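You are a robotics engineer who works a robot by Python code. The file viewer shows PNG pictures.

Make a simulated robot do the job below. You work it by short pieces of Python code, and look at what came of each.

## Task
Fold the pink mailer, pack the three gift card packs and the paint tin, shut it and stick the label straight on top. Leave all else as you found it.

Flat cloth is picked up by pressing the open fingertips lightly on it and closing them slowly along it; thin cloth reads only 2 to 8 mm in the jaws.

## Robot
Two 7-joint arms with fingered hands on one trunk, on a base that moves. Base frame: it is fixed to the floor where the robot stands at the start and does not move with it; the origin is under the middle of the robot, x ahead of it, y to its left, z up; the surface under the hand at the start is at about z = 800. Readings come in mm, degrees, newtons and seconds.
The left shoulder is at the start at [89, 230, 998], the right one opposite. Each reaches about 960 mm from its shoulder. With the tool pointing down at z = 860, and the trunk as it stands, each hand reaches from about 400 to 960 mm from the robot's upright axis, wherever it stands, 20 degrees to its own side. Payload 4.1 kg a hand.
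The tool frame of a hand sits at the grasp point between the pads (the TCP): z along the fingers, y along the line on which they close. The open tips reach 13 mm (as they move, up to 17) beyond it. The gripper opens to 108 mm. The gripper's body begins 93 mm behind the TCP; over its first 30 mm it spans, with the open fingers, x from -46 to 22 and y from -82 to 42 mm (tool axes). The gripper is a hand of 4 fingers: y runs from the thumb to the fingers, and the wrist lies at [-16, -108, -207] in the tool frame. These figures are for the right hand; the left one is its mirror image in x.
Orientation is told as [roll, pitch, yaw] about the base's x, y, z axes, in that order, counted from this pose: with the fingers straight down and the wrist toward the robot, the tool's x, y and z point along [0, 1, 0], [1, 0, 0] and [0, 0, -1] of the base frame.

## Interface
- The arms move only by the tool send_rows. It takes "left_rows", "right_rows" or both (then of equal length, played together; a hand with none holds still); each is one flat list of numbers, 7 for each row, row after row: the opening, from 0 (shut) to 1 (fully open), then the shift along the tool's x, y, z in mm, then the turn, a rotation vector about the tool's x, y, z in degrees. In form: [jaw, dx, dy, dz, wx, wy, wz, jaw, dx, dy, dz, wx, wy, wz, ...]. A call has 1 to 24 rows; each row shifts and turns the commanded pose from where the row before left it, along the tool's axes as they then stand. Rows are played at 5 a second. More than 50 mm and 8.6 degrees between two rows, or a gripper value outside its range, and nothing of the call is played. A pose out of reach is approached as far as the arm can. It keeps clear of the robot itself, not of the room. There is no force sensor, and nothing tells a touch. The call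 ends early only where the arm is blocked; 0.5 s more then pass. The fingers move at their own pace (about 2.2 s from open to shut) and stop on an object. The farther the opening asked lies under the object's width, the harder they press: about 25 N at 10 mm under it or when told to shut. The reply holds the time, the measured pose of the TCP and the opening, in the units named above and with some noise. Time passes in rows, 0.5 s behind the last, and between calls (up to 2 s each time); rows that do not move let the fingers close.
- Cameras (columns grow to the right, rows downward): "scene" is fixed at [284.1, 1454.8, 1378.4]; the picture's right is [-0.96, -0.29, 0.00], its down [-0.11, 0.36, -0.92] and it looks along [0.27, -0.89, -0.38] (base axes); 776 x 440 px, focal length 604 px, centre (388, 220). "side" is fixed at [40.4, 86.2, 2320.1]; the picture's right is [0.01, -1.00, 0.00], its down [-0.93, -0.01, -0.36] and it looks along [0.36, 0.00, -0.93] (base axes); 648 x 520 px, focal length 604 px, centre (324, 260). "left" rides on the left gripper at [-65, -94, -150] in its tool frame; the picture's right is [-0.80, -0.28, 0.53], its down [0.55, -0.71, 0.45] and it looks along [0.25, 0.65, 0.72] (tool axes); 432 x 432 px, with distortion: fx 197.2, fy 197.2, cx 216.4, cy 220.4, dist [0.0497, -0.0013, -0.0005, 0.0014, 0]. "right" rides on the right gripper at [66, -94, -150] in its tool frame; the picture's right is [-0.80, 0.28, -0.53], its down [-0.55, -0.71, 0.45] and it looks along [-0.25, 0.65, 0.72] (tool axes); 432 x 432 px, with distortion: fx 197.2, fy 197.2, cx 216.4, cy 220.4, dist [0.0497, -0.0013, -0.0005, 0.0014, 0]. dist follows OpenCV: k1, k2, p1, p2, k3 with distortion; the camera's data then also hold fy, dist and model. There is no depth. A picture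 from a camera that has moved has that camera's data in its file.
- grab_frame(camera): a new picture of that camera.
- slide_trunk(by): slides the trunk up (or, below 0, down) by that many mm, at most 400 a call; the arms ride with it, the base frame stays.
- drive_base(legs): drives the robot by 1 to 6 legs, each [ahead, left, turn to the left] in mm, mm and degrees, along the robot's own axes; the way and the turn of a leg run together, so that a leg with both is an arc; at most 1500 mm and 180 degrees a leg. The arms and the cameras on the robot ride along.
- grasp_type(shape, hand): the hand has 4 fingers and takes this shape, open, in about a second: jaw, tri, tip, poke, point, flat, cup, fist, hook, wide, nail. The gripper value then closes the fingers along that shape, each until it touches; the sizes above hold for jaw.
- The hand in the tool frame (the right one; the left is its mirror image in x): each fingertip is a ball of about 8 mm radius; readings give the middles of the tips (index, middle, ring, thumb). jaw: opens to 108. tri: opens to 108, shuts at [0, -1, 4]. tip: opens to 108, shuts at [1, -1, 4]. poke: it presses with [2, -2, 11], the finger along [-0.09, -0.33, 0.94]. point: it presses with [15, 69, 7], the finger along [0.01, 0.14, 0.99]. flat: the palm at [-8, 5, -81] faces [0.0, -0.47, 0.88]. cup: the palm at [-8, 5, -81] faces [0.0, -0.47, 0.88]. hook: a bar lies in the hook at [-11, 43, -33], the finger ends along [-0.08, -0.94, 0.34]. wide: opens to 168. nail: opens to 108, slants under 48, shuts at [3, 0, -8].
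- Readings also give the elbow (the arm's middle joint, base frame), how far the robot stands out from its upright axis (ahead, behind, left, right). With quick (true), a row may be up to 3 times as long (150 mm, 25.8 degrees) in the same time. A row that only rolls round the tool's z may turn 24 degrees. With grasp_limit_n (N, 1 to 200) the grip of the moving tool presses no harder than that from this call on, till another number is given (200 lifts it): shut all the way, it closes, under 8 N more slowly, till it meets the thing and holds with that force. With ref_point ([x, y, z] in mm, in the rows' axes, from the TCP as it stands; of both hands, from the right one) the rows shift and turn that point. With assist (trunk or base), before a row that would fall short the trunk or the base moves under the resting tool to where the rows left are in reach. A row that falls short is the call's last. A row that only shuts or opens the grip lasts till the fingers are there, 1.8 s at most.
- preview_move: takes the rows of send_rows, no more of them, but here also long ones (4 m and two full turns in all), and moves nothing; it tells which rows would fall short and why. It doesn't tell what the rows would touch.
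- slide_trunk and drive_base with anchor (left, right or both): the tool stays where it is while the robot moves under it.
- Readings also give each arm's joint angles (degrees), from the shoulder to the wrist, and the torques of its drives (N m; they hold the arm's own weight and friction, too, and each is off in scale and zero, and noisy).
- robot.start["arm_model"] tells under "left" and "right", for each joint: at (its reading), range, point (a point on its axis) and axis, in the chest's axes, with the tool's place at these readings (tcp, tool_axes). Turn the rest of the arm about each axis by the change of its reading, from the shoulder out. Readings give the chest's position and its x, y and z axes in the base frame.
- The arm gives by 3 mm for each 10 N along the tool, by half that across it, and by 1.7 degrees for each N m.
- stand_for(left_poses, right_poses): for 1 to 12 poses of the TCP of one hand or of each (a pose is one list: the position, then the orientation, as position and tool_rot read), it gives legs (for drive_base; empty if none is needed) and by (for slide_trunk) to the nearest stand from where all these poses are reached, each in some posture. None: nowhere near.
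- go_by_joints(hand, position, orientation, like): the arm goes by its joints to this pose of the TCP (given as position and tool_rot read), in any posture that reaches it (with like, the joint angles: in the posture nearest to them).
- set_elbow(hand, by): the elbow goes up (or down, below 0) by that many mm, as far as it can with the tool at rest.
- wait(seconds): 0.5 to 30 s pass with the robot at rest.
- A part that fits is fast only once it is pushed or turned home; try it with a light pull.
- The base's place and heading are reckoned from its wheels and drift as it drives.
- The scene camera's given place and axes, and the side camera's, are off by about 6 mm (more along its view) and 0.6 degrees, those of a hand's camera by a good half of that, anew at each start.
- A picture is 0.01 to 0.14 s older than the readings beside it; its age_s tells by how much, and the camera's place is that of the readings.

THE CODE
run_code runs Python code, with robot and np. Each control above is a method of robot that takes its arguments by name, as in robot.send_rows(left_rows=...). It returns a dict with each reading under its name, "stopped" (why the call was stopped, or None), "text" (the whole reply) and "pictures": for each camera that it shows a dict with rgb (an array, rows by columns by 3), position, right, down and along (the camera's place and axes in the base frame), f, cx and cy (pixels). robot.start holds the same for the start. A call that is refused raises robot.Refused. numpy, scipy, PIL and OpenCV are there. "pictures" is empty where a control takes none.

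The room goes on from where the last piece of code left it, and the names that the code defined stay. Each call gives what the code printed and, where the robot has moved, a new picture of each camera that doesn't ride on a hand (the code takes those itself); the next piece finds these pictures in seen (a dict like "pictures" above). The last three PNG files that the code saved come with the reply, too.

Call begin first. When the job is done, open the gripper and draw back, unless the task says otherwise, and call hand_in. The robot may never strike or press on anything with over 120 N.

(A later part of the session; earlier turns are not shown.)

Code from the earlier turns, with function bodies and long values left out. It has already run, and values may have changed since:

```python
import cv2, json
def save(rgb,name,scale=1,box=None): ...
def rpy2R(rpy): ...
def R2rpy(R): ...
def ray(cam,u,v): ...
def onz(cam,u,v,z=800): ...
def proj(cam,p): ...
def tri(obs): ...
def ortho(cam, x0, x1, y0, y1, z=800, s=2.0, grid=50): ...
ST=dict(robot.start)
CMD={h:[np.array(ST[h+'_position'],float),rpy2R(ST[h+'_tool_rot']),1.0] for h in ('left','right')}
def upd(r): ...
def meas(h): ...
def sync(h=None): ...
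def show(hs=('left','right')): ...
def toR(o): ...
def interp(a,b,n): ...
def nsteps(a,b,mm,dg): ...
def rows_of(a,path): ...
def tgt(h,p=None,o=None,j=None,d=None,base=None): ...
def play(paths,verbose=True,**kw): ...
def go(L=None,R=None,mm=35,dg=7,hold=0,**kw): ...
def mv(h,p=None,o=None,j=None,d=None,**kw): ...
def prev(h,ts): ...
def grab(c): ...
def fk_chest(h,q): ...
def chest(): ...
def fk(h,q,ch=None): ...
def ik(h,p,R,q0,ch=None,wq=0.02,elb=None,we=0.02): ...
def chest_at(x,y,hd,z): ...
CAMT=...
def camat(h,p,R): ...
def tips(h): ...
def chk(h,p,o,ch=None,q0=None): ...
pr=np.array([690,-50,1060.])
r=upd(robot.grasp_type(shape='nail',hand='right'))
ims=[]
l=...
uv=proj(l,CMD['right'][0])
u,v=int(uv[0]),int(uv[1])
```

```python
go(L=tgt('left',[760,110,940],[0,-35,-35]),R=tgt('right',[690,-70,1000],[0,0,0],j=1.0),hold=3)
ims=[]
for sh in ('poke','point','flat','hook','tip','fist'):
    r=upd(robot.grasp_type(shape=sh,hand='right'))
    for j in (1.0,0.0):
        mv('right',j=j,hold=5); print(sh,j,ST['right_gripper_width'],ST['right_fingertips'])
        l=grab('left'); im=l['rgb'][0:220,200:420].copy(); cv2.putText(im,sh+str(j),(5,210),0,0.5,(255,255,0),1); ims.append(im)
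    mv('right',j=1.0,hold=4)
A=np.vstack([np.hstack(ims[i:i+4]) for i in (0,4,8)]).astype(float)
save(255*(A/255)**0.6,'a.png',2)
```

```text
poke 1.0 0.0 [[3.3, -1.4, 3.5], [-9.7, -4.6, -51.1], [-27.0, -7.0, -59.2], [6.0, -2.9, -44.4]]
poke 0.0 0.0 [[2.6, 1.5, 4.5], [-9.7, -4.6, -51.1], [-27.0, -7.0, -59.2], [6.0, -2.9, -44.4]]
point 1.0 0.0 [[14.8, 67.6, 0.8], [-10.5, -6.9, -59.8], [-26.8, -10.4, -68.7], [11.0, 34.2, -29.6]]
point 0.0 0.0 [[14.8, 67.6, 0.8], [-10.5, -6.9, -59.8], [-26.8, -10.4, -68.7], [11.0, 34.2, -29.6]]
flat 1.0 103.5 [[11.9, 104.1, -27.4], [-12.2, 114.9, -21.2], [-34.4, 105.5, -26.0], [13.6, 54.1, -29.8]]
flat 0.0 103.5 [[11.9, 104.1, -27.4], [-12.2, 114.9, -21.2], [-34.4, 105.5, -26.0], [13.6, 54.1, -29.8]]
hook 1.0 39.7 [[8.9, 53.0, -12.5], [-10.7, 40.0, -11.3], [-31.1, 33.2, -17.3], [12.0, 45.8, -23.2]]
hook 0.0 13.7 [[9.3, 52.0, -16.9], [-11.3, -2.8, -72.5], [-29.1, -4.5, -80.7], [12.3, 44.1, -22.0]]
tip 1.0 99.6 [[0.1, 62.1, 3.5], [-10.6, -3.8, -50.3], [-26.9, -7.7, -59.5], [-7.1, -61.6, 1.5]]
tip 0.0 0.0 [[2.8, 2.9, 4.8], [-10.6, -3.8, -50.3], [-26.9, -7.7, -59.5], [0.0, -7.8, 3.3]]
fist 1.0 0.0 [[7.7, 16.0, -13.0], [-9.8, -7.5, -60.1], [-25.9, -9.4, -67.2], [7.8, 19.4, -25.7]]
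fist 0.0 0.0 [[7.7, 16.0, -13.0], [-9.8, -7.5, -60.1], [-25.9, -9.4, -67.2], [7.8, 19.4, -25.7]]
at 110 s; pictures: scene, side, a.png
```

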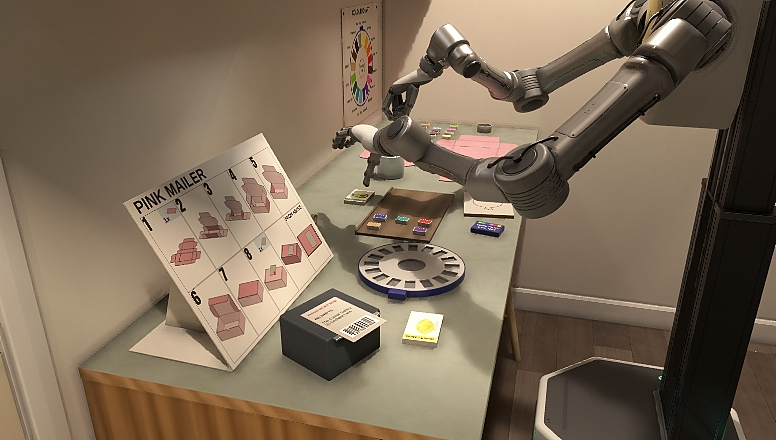

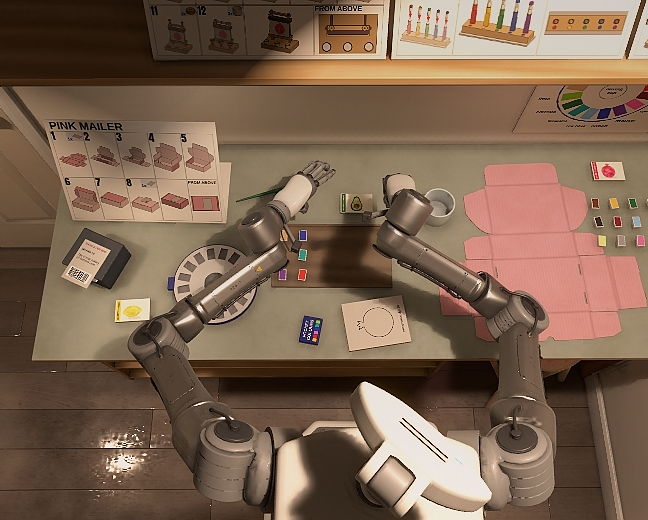

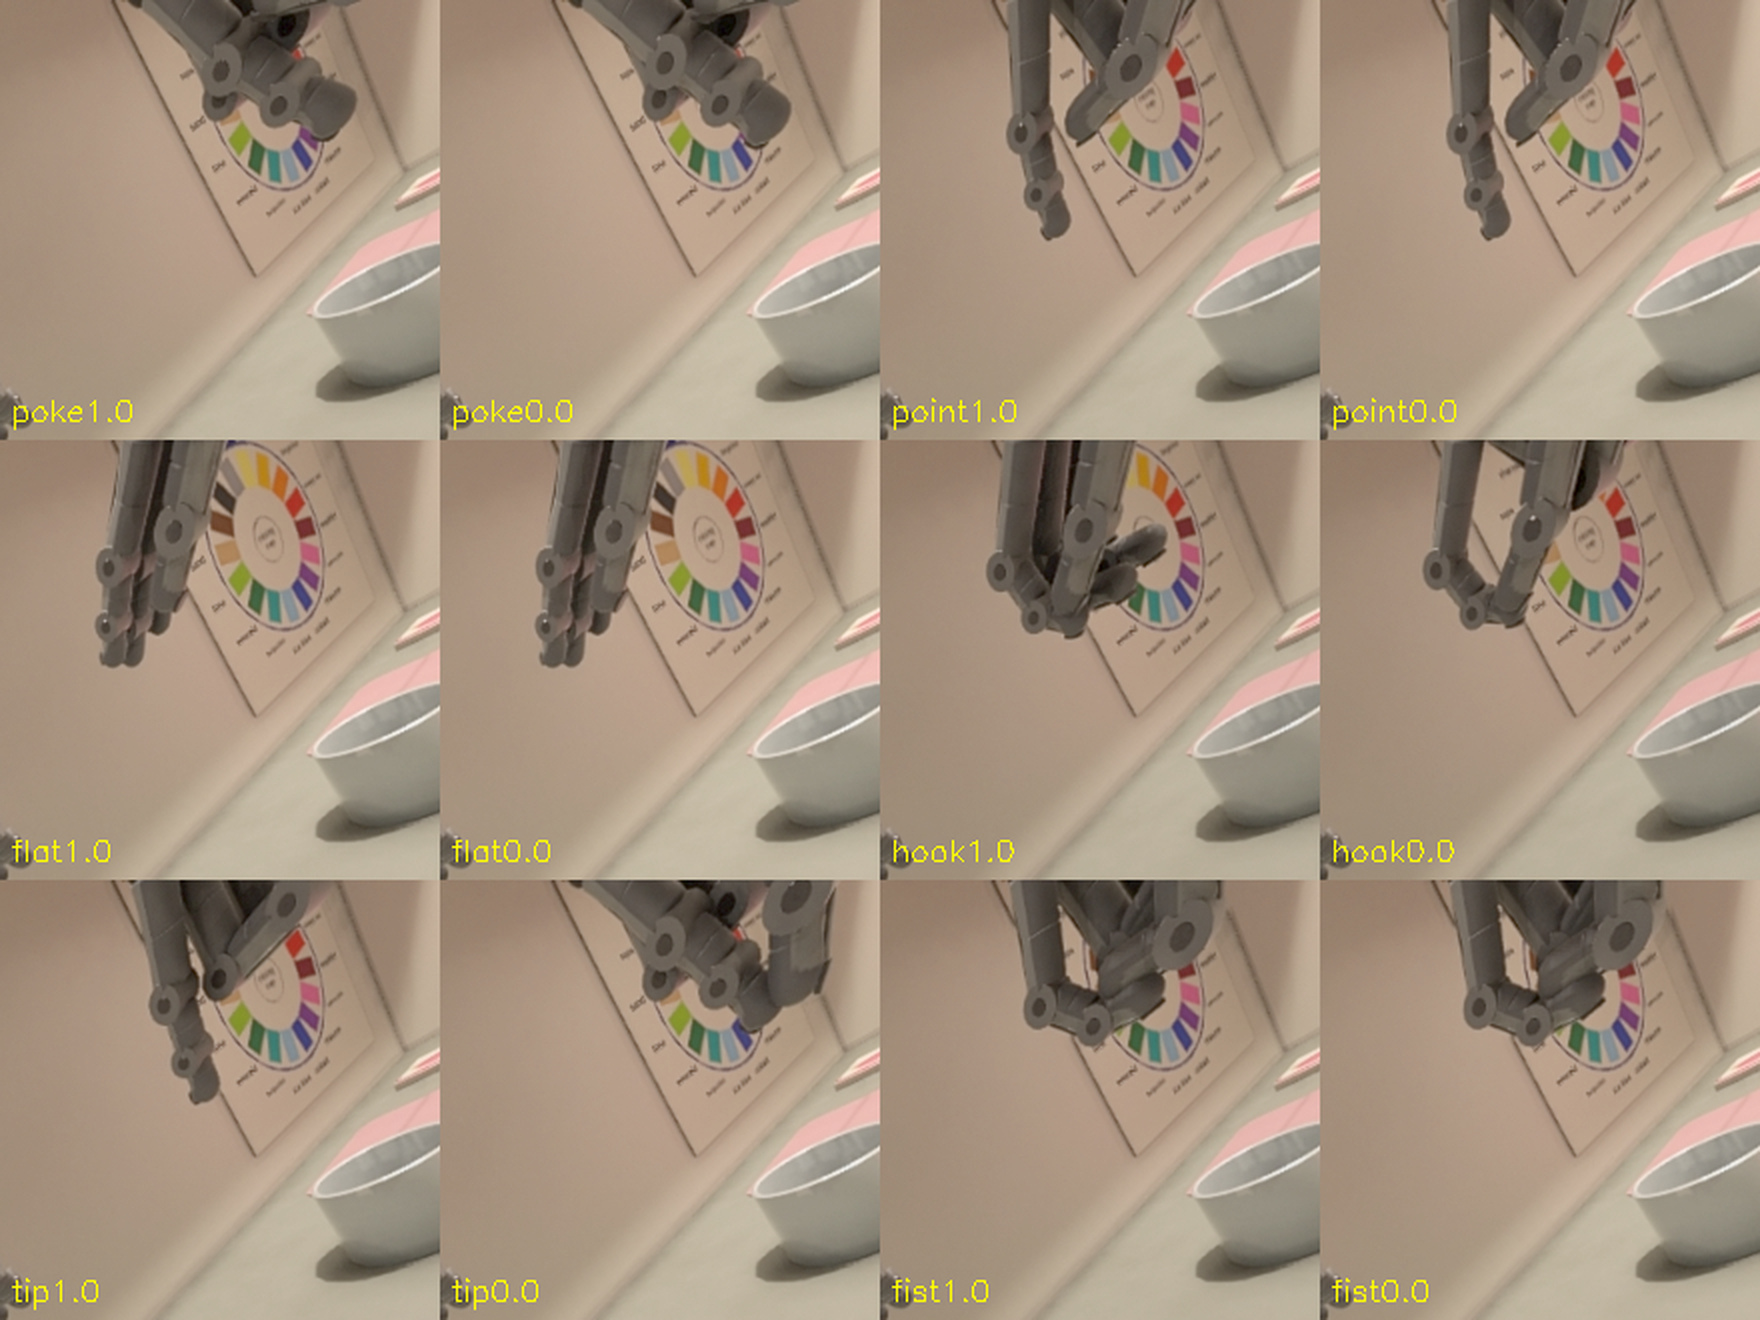

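```python
mv('right',j=1.0); upd(robot.grasp_type(shape='jaw',hand='right'))
go(L=tgt('left',[620,160,1000],[0,-15,0]),R=tgt('right',[620,-130,1000],[0,-15,0])); show()
r=upd(robot.drive_base(legs=[[-30,-270,-12]])); sync(); show()
r_=grab('right'); l=grab('left')
save(np.hstack([l['rgb'],r_['rgb']]),'a.png',2)
```

```text
left [621.3, 162.3, 999.9] [0.2, -15.1, -0.2] w 107.7 err [ 1.3  2.3 -0.1] elb [298.8, 440.1, 1035.6] q [33.7, 39.6, -45.7, 126.4, 7.1, -88.8, 63.8]
right [619.8, -129.1, 999.5] [-0.2, -15.3, 0.2] w 104.5 err [-0.2  0.9 -0.5] elb [310.5, -410.1, 1017.5] q [34.4, 33.8, -46.5, 124.9, 3.8, -92.0, 62.4]
t 112.8 stopped None base [-0.2, -3.5, 0.0] chest [5.8, 0.1, 1269.3] out [696.0, 289.0, 524.0, 488.0]
left [582.7, -228.2, 997.3] [0.1, -14.9, -12.2] w 107.7 err [0. 0. 0.] elb [331.2, 113.4, 1033.8] q [33.7, 39.7, -45.8, 126.5, 7.2, -89.0, 63.8]
right [520.3, -513.0, 998.5] [-0.3, -15.3, -11.8] w 104.5 err [0. 0. 0.] elb [160.6, -726.0, 1019.8] q [34.5, 33.8, -46.4, 124.9, 3.9, -92.1, 62.4]
t 114.8 stopped None base [-58.0, -255.4, -12.2] chest [-51.8, -256.2, 1269.7] out [695.0, 289.0, 526.0, 485.0]
at 115 s; pictures: scene, side, a.png
```

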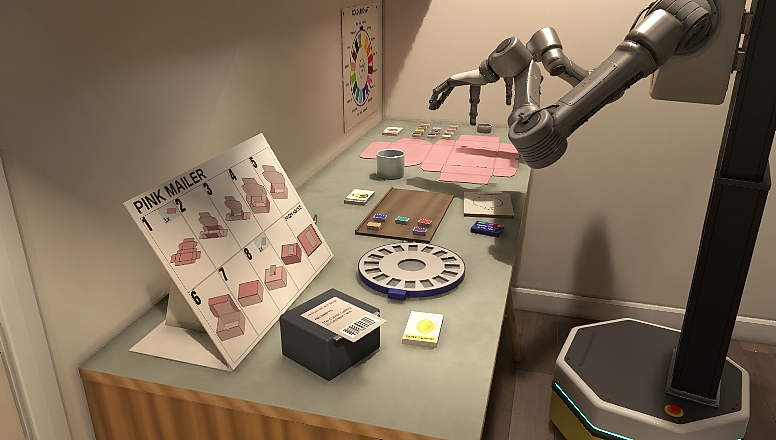

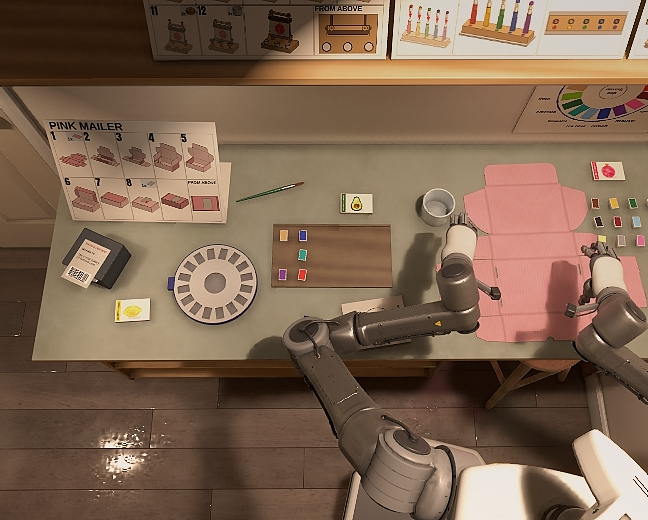

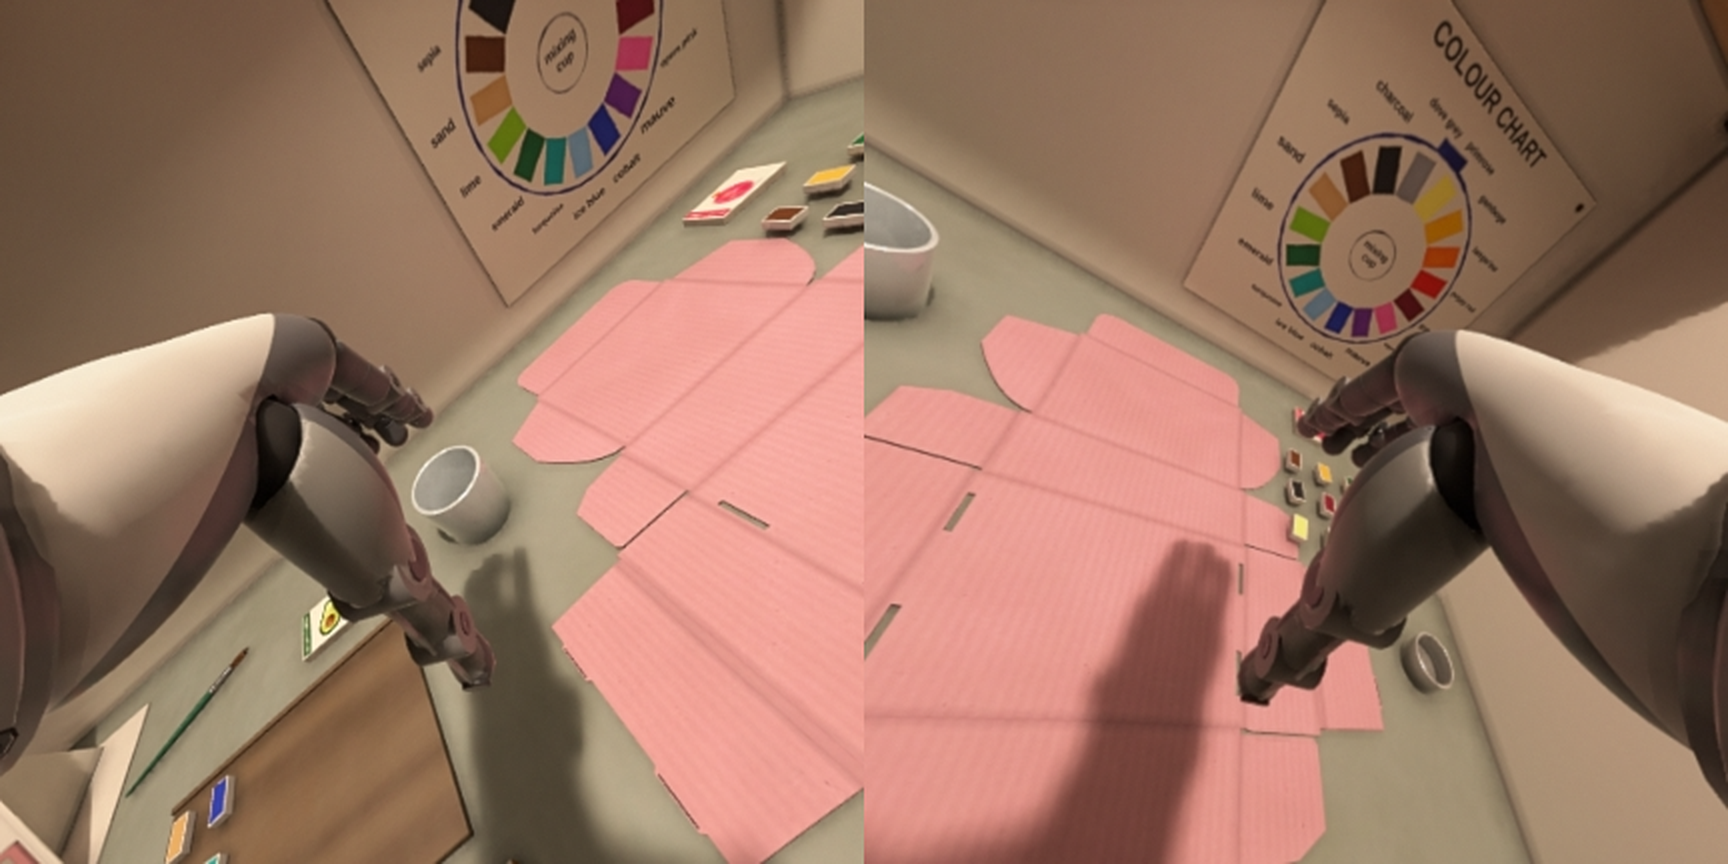

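```python
V=[]
go(L=tgt('left',[540,-220,930],[0,10,-12]),R=tgt('right',[540,-600,930],[0,10,-5]),hold=1); show()
V+= [grab('left'),grab('right')]
save(ortho(V[0],330,950,-800,-100,z=802,s=1.8),'a.png'); save(ortho(V[1],330,950,-800,-100,z=802,s=1.8),'b.png')
go(L=tgt('left',[640,-200,950],[0,5,-12]),R=tgt('right',[700,-600,930],[0,10,-5]),hold=1); show()
V+= [grab('left'),grab('right')]
save(ortho(V[3],330,950,-800,-100,z=802,s=1.8),'c.png')
```

```text
left [540.6, -221.6, 933.5] [0.3, 10.2, -11.9] w 107.7 err [ 0.6 -1.6  3.5] elb [336.9, 95.1, 1028.9] q [34.7, 36.9, -42.7, 121.4, 30.0, -99.6, 61.3]
right [540.4, -600.1, 931.4] [0.3, 9.8, -5.1] w 104.5 err [ 0.4 -0.1  1.4] elb [173.8, -758.3, 1056.2] q [38.7, 39.7, -38.2, 107.1, 38.0, -87.3, 45.0]
t 117.0 stopped None base [-58.0, -255.3, -12.2] chest [-52.9, -259.4, 1269.0] out [746.0, 289.0, 508.0, 522.0]
left [639.9, -200.2, 951.2] [0.2, 5.1, -12.1] w 107.7 err [-0.1 -0.2  1.2] elb [362.8, 97.5, 1061.7] q [39.9, 39.4, -39.8, 108.7, 31.8, -88.7, 53.6]
right [699.3, -600.3, 931.8] [0.2, 9.9, -5.0] w 104.6 err [-0.7 -0.3  1.8] elb [287.2, -669.7, 1120.1] q [57.9, 26.5, -42.2, 65.8, 42.0, -73.9, 31.6]
t 119.4 stopped None base [-57.9, -255.3, -12.2] chest [-52.5, -259.7, 1269.6] out [902.0, 289.0, 516.0, 415.0]
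at 119 s; pictures: scene, side, a.png, b.png, c.png
```

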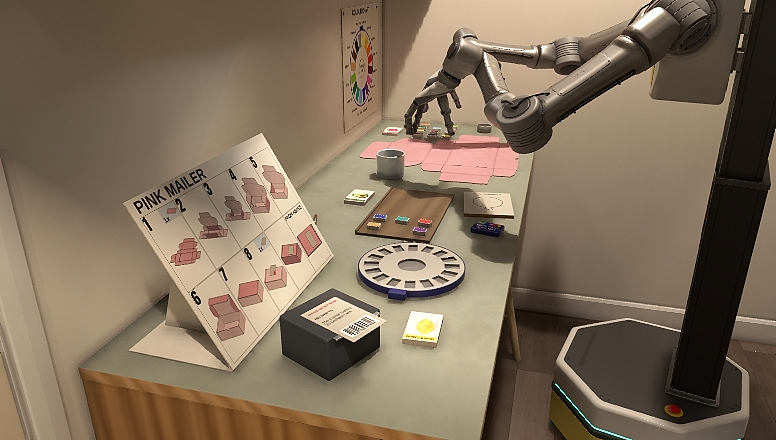

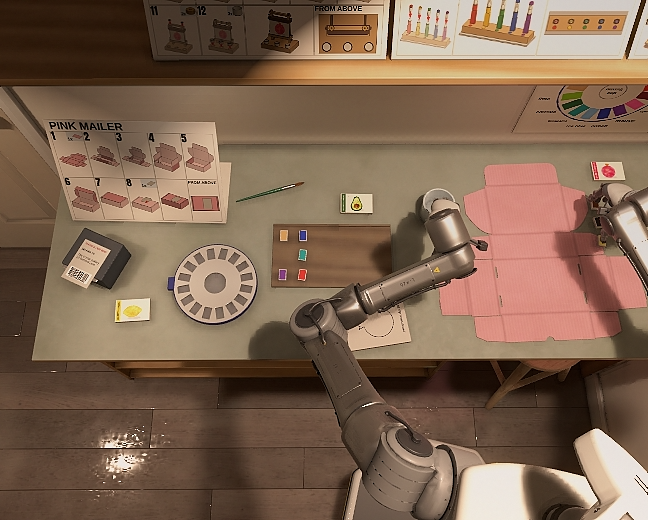

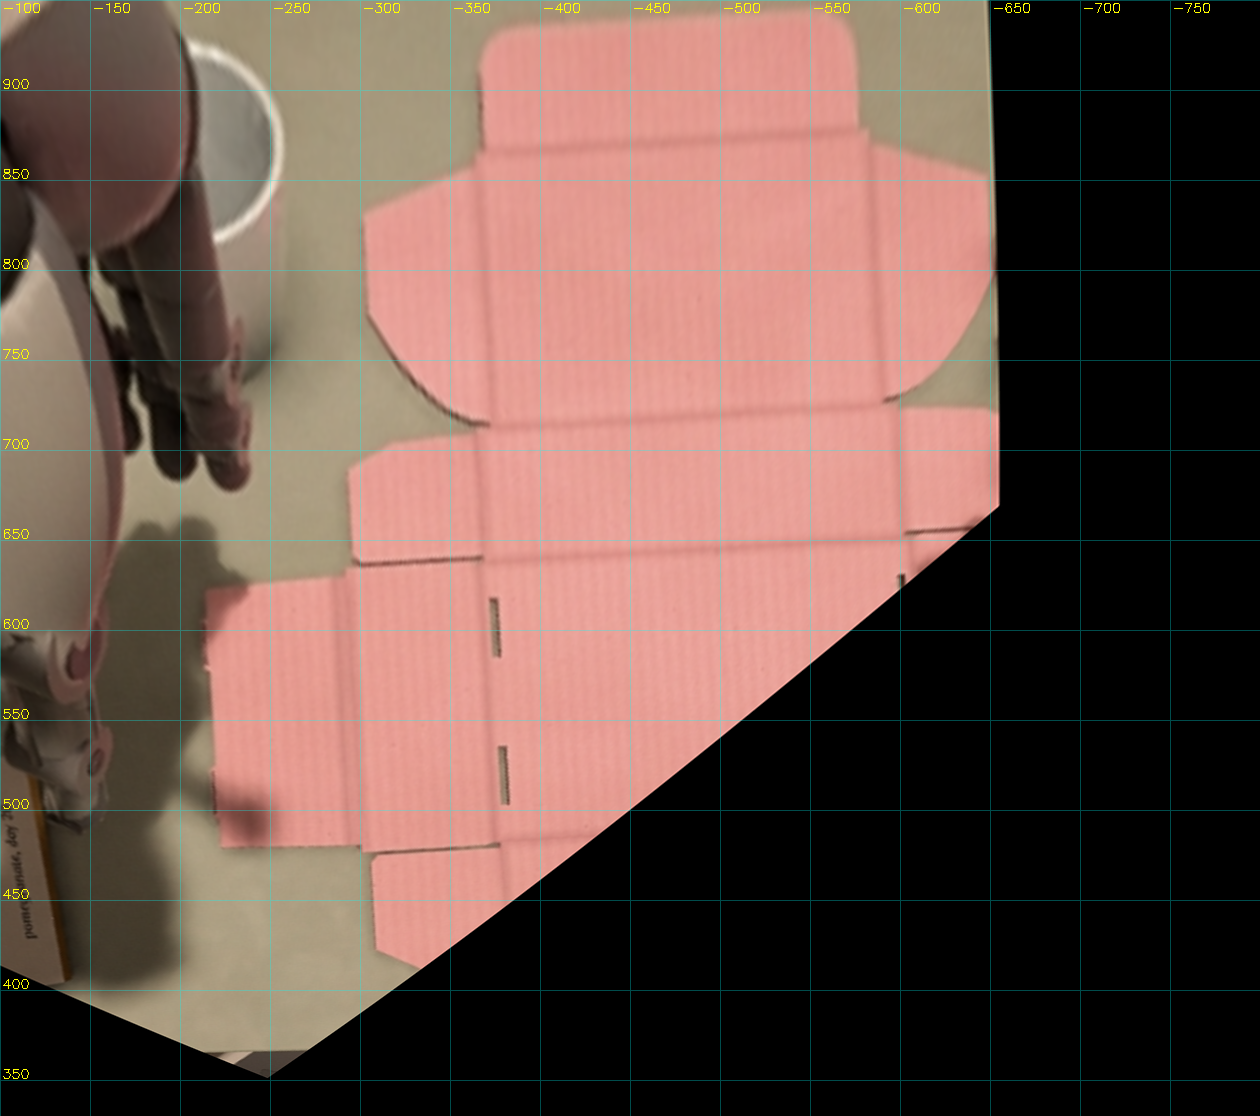

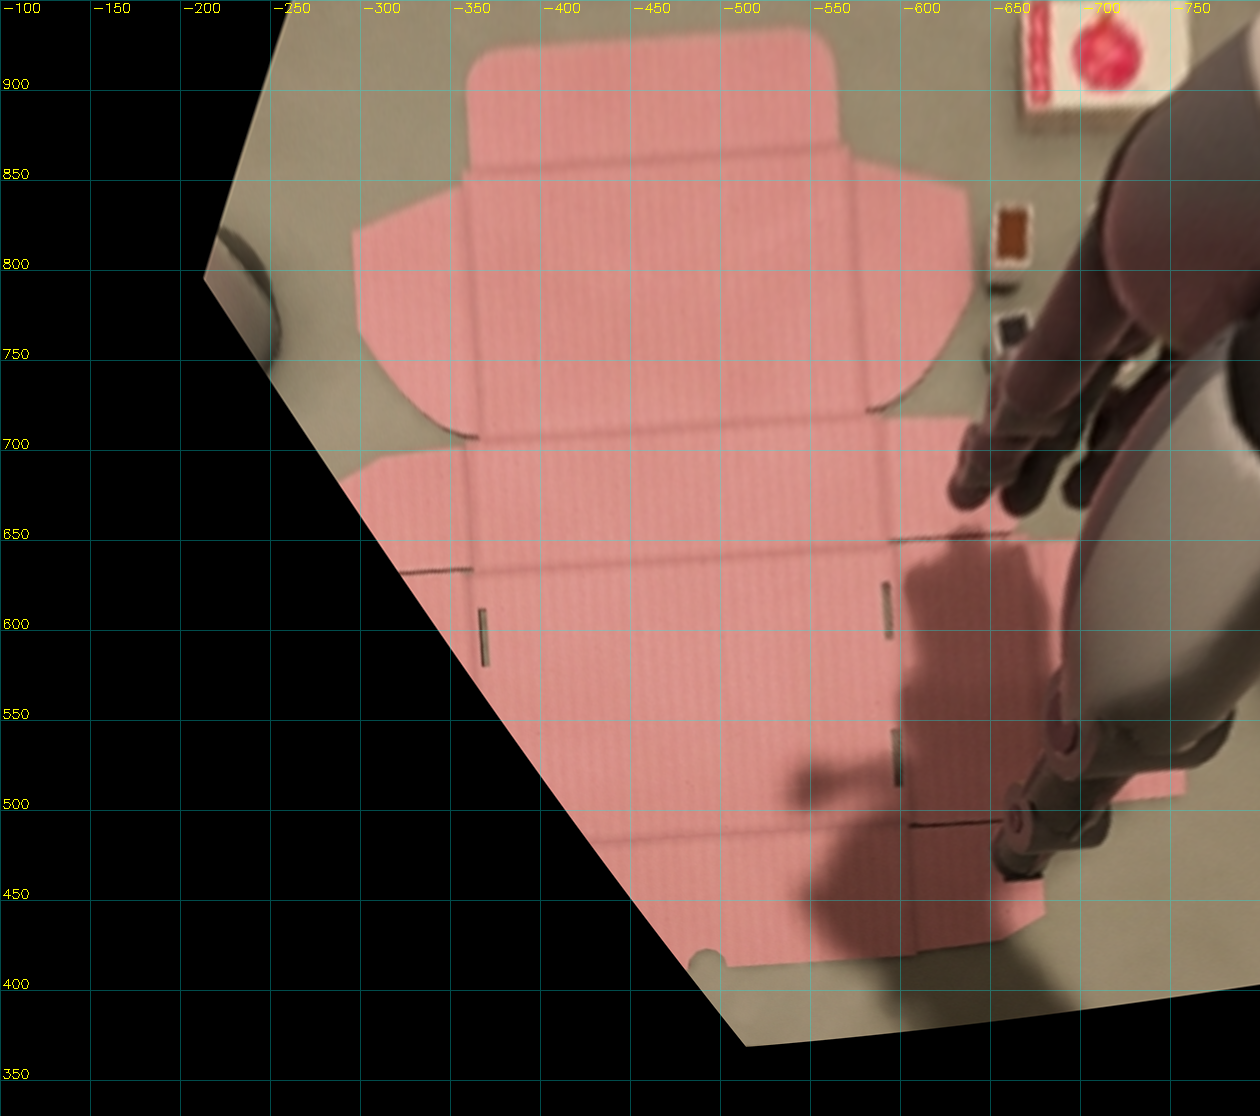

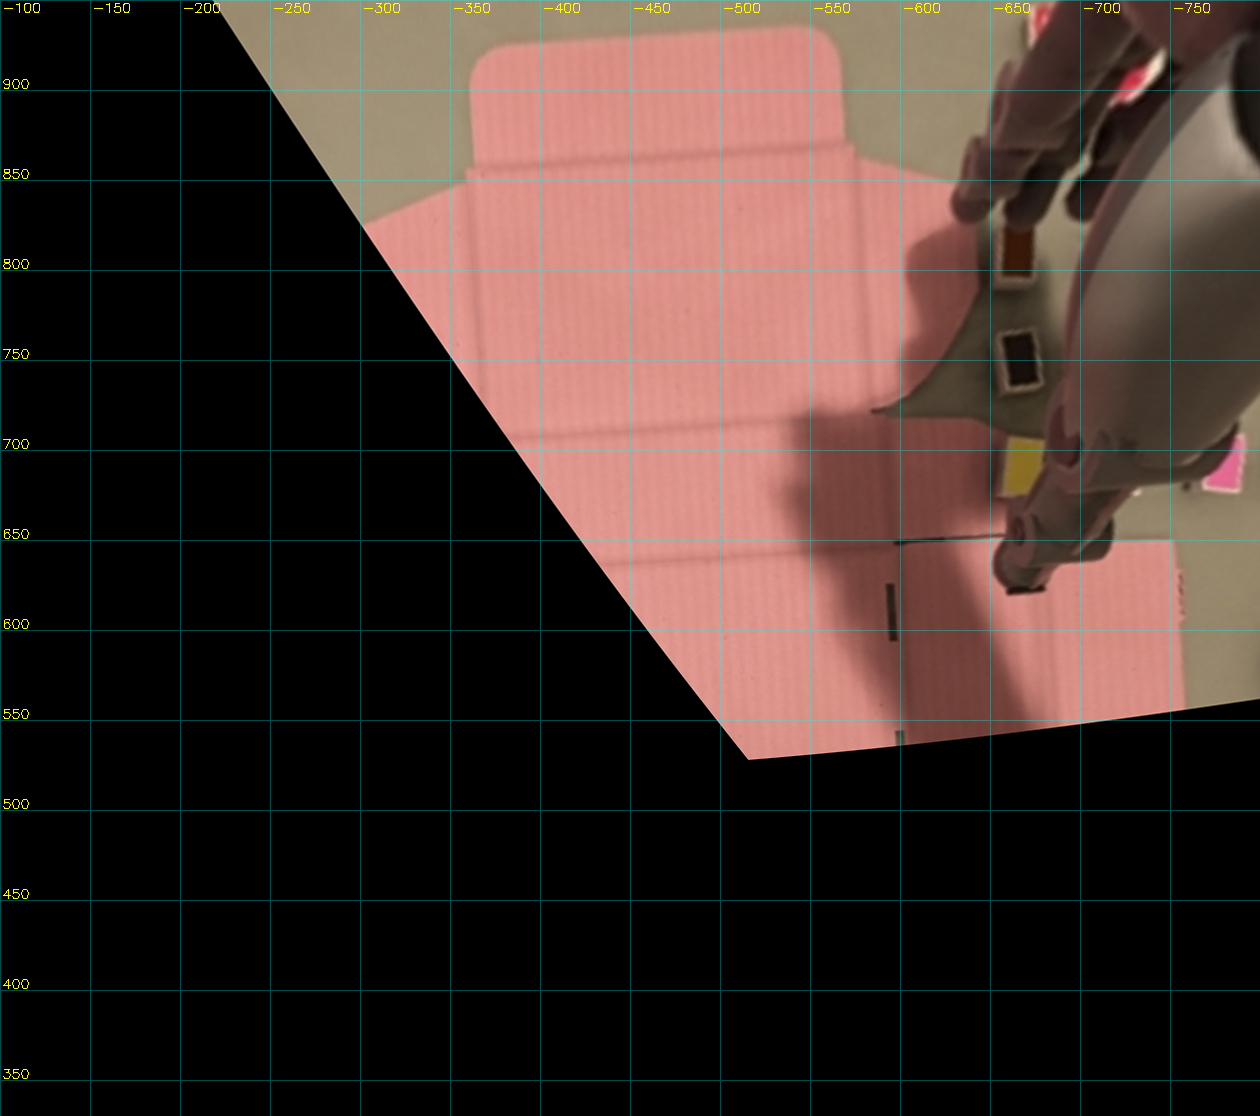

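```python
CAL=[]
def snap(h):
    c=grab(h); c=dict(c); c['h']=h; return c
for c,h in zip(V,['left','right','left','right']): c['h']=h; CAL.append(c)
go(L=tgt('left',[560,-60,1000],[0,-10,-12]))
for p,o in [([520,-620,900],[0,0,0]),([560,-560,900],[0,0,-40]),([520,-520,880],[0,-10,35]),([540,-560,960],[20,0,0]),([560,-500,880],[-20,0,0]),([580,-540,860],[0,-20,-10]),([600,-700,880],[0,5,10])]:
    print(chk('right',p,o)); 
    if not mv('right',p,o,hold=2): break
    CAL.append(snap('right')); print(ST['right_elbow'])
go(R=tgt('right',[520,-660,1000],[0,-10,0]))
for p,o in [([520,-330,900],[0,0,0]),([540,-380,900],[0,0,35]),([520,-380,880],[0,-10,-50]),([540,-340,960],[-20,0,-10]),([560,-420,880],[20,0,-10]),([580,-380,860],[0,-20,0]),([600,-400,920],[0,5,-70])]:
    print(chk('left',p,o)); 
    if not mv('left',p,o,hold=2): break
    CAL.append(snap('left')); print(ST['left_elbow'])
mv('left',[520,-250,980],[0,-10,-12])
show()
save(np.vstack([np.hstack([c['rgb'] for c in CAL[i:i+5]]) for i in (3,8,13)]),'a.png',0.9)
save(CAL[10]['rgb'],'b.png',3)
```

```text
(array([ 28.,  42., -36., 112.,  29., -74.,  39.]), np.float64(0.0), array([ 108., -768., 1026.]))
[106.5, -777.1, 1034.5]
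(array([ 36.,  24., -42., 100.,   6., -99.,  75.]), np.float64(0.0), array([ 189., -664.,  999.]))
[186.8, -665.2, 998.7]
(array([ 31.,  46., -47., 111.,  44., -48.,  13.]), np.float64(0.0), array([ 114., -782., 1049.]))
[121.4, -794.9, 1072.0]
(array([ 36.,  49., -40., 113.,  48., -62.,  52.]), np.float64(0.0), array([ 133., -801., 1084.]))
[135.0, -800.3, 1079.1]
(array([ 47.,  31., -65., 102.,  13., -87.,  55.]), np.float64(0.0), array([ 227., -697., 1054.]))
[223.8, -696.1, 1055.0]
(array([ 31.,  35., -56., 100.,  -9., -61.,  73.]), np.float64(0.0), array([ 137., -726., 1003.]))
[137.2, -730.1, 1006.2]
(array([ 44.,  48., -47.,  85.,  55., -57.,  18.]), np.float64(0.0), array([ 176., -788., 1110.]))
[187.5, -813.0, 1170.5]
(array([  34.,   18.,  -53.,  111.,    3., -104.,   73.]), np.float64(0.0), array([313., -19., 974.]))
[319.7, -13.5, 981.5]
(array([  33.,  -11.,  -34.,   83.,  -28., -112.,   80.]), np.float64(0.0), array([ 248., -195.,  966.]))
[271.2, -172.0, 967.9]
(array([ 31.,  27., -53., 112.,  18., -63.,  34.]), np.float64(0.0), array([311.,  42., 982.]))
[319.4, 48.8, 993.2]
(array([ 30.,  22., -39., 119.,  17., -88.,  66.]), np.float64(0.0), array([307.,  17., 972.]))
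[306.2, 19.7, 972.8]
(array([  49.,    6.,  -63.,   83.,    5., -102.,   64.]), np.float64(0.0), array([ 356., -133., 1026.]))
[355.2, -134.6, 1026.1]
(array([ 37.,  16., -65.,  93., -17., -86.,  86.]), np.float64(0.0), array([322., -41., 979.]))
[324.5, -38.6, 980.8]
(array([ 52.,  24., -48.,  91.,  54., -72.,   3.]), np.float64(0.0), array([ 403.,  -26., 1072.]))
[437.5, 1.7, 1156.6]
left [519.3, -252.5, 982.2] [0.1, -10.1, -11.8] w 107.7 err [-0.7 -2.5  2.2] elb [362.3, 118.6, 1079.6] q [41.7, 45.0, -61.9, 133.5, 11.1, -94.9, 80.8]
right [519.7, -663.9, 1002.4] [0.0, -10.0, -0.1] w 104.6 err [-0.3 -3.9  2.4] elb [88.7, -865.1, 1189.6] q [42.1, 68.9, -54.9, 121.6, 32.0, -55.8, 61.6]
t 155.4 stopped None base [-58.0, -255.3, -12.2] chest [-54.3, -260.2, 1268.5] out [729.0, 289.0, 531.0, 636.0]
at 155 s; pictures: scene, side, a.png, b.png
```

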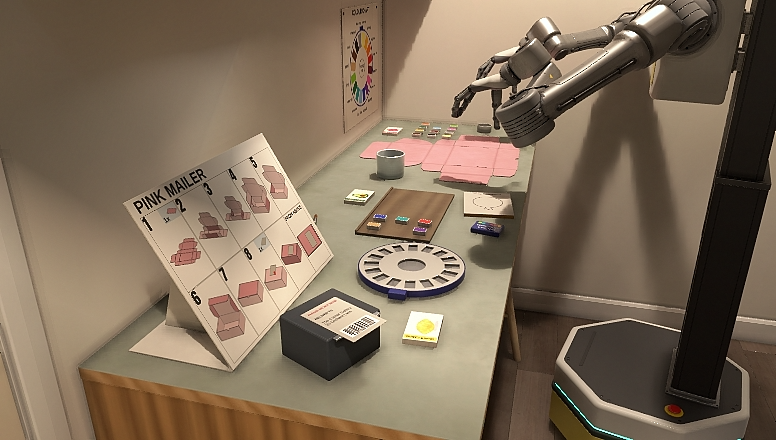

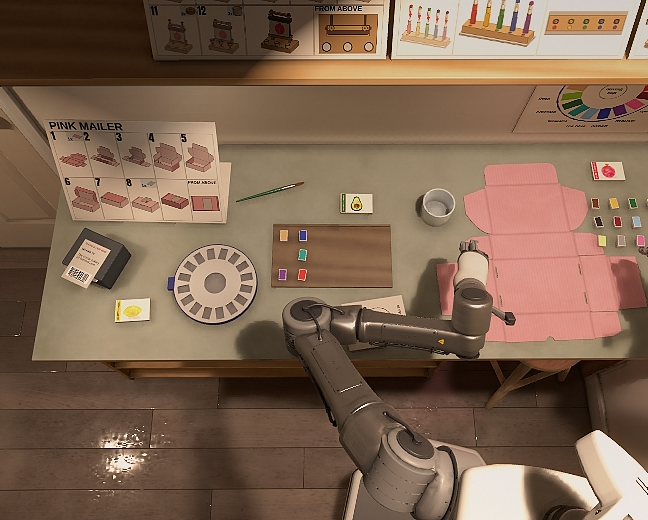

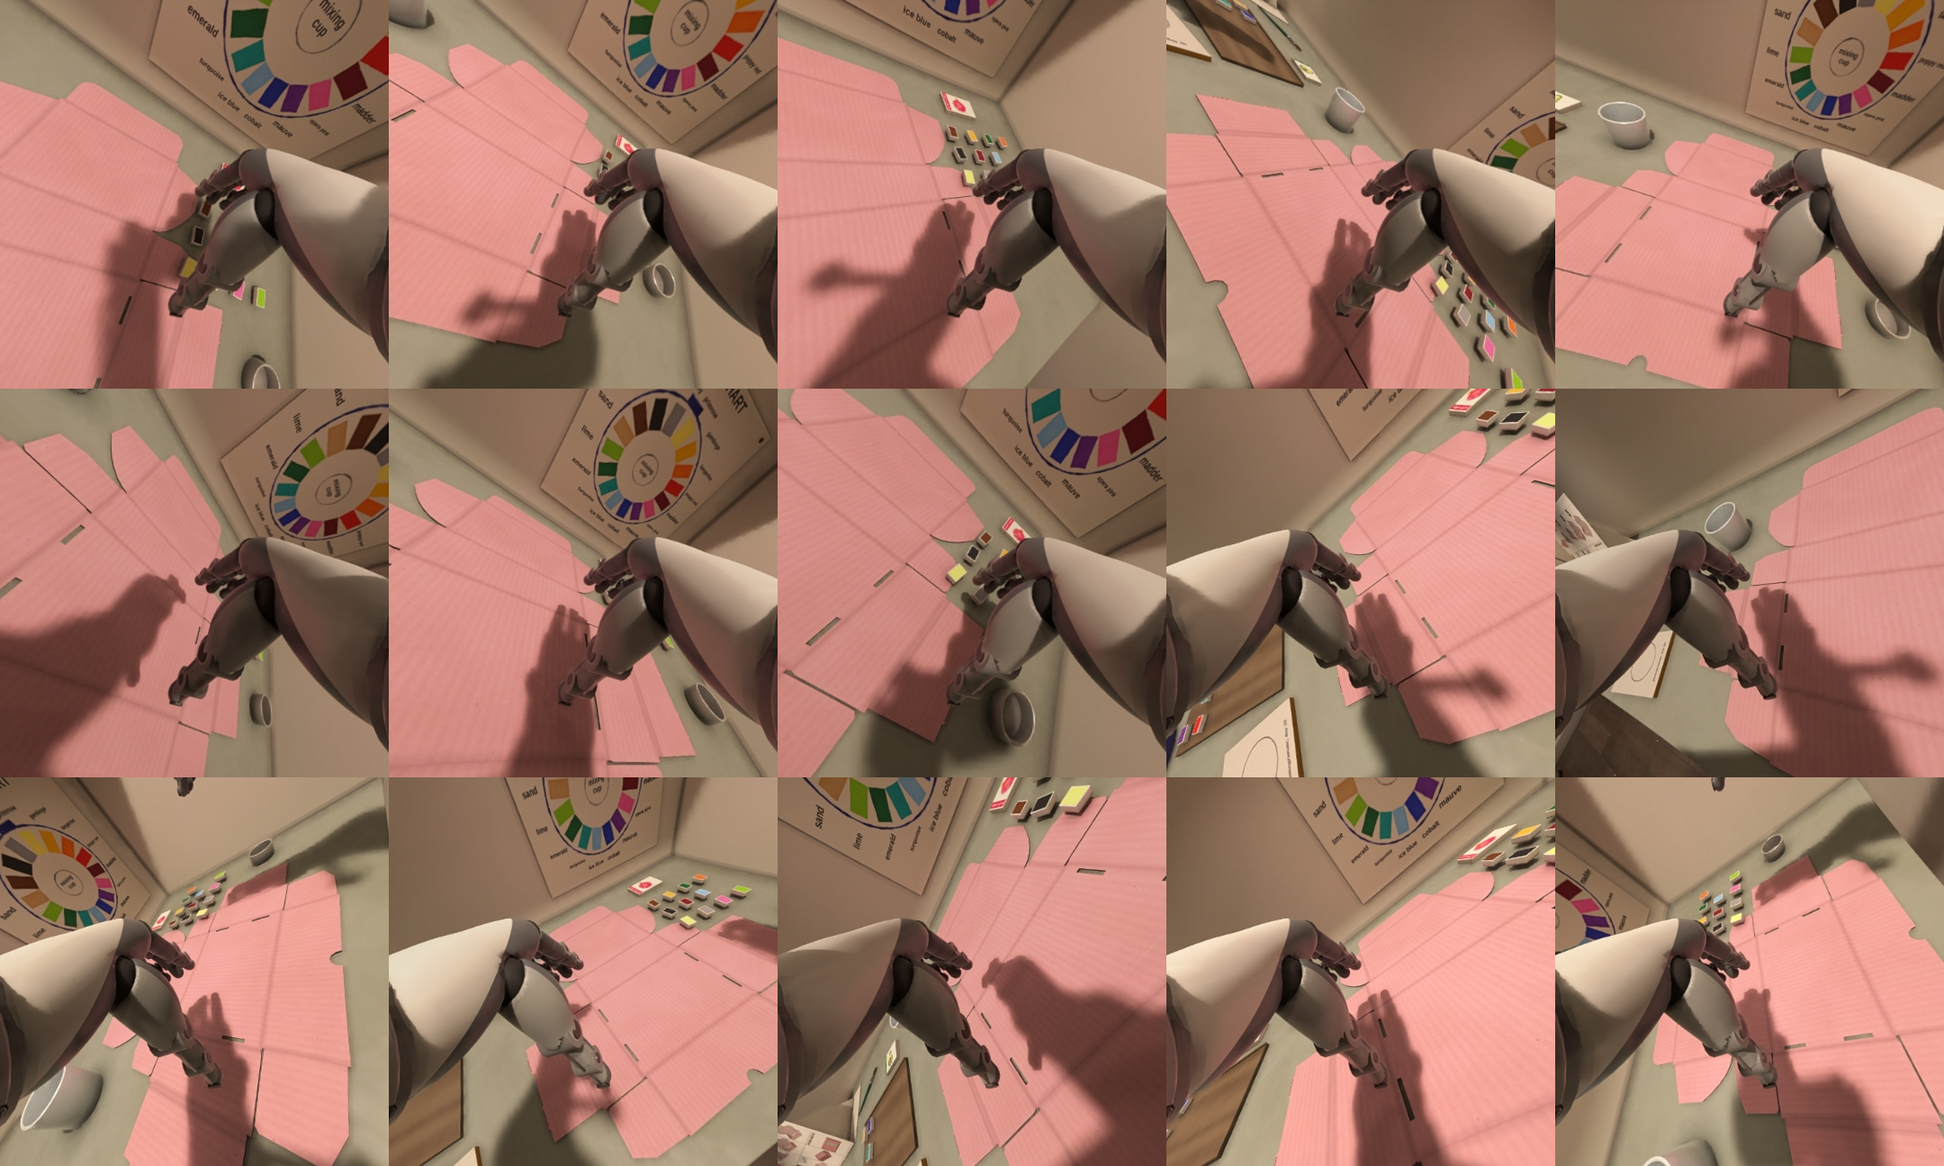

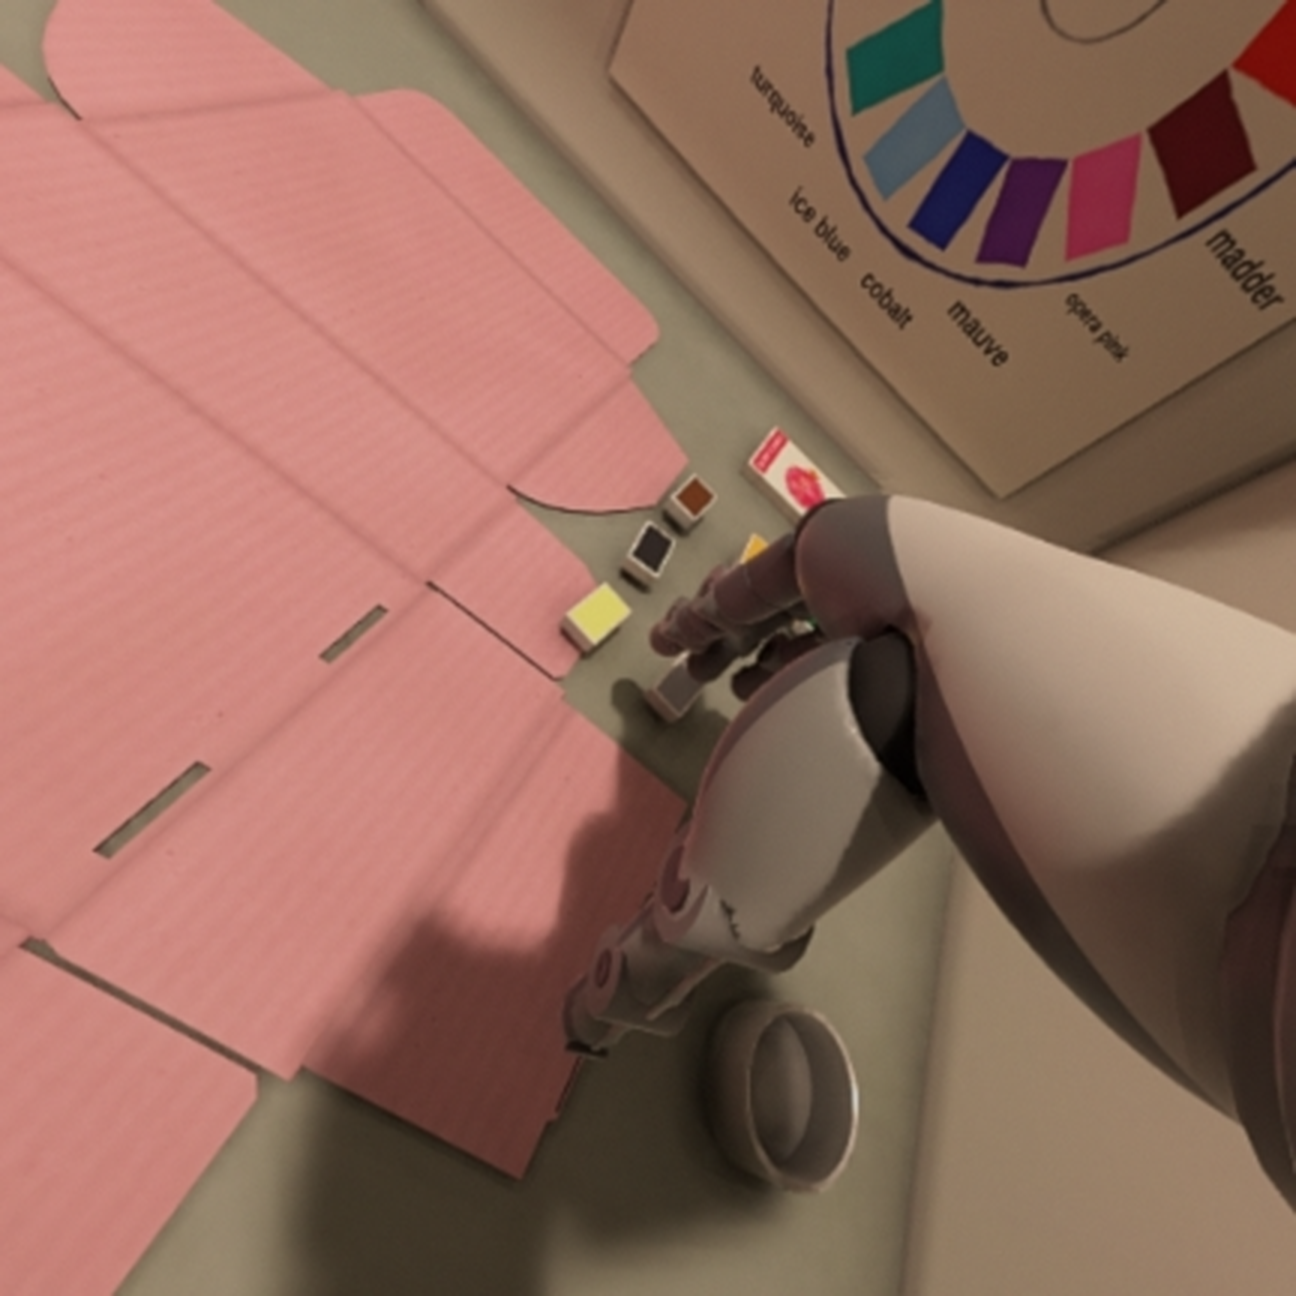

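```python
mv('right',[540,-560,980],[0,-10,-5])
r=upd(robot.set_elbow(hand='right',by=-170)); show()
r=upd(robot.set_elbow(hand='left',by=-80)); show()
# feature list (approx, from right cam ortho)
F0={'sLB':(596,-368.5),'sLF':(515,-373),'sRB':(611,-593),'sRF':(529,-598),'jLB':(633.5,-362),'jRB':(649.5,-594),'jRF':(491,-605),'jLF':(476,-371),'notch':(420,-492),'dL':(707,-364),'dR':(722,-582),'tL':(855,-359),'tR':(868,-570),'dLc':(821,-296),'dRc':(844,-637),'eLB':(629,-287),'eRF':(494,-680),'eLF':(471,-298),'eRB':(653,-668),'iRF':(509,-759),'iLF':(475,-215),'iLB':(617,-208),'iRB':(650,-751)}
def patch(cam,x,y,z=802,half=22,s=3):
    return ortho(cam,x-half,x+half,y-half,y+half,z,s,grid=0)
rows=[]
keys=list(F0)
for k in keys:
    rows.append(np.hstack([patch(c,*F0[k],s=2) for c in CAL]))
save(np.vstack(rows),'a.png')
```

```text
left [519.3, -250.3, 980.6] [0.2, -10.1, -11.9] w 107.7 err [-0.7 -0.3  0.6] elb [358.7, 122.6, 1080.5] q [41.7, 45.0, -61.9, 133.3, 11.2, -94.8, 80.6]
right [541.4, -561.6, 980.5] [0.0, -10.0, -4.9] w 104.6 err [ 1.4 -1.6  0.5] elb [138.9, -670.5, 968.7] q [27.2, 23.3, -25.7, 118.0, 10.7, -88.0, 34.2]
t 158.0 stopped None base [-58.0, -255.3, -12.2] chest [-53.9, -259.6, 1269.3] out [727.0, 289.0, 532.0, 438.0]
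left [519.4, -250.5, 980.6] [0.2, -10.0, -11.9] w 107.7 err [-0.6 -0.5  0.6] elb [310.4, 76.0, 995.3] q [30.4, 32.5, -47.1, 131.5, 4.4, -99.5, 62.5]
right [541.6, -561.6, 980.7] [-0.1, -10.0, -4.9] w 104.6 err [ 1.6 -1.6  0.7] elb [139.4, -670.7, 969.0] q [27.4, 23.3, -25.8, 118.0, 10.7, -88.1, 34.2]
t 159.1 stopped None base [-57.9, -255.3, -12.2] chest [-53.9, -259.8, 1268.8] out [728.0, 289.0, 485.0, 438.0]
at 159 s; pictures: scene, side
```

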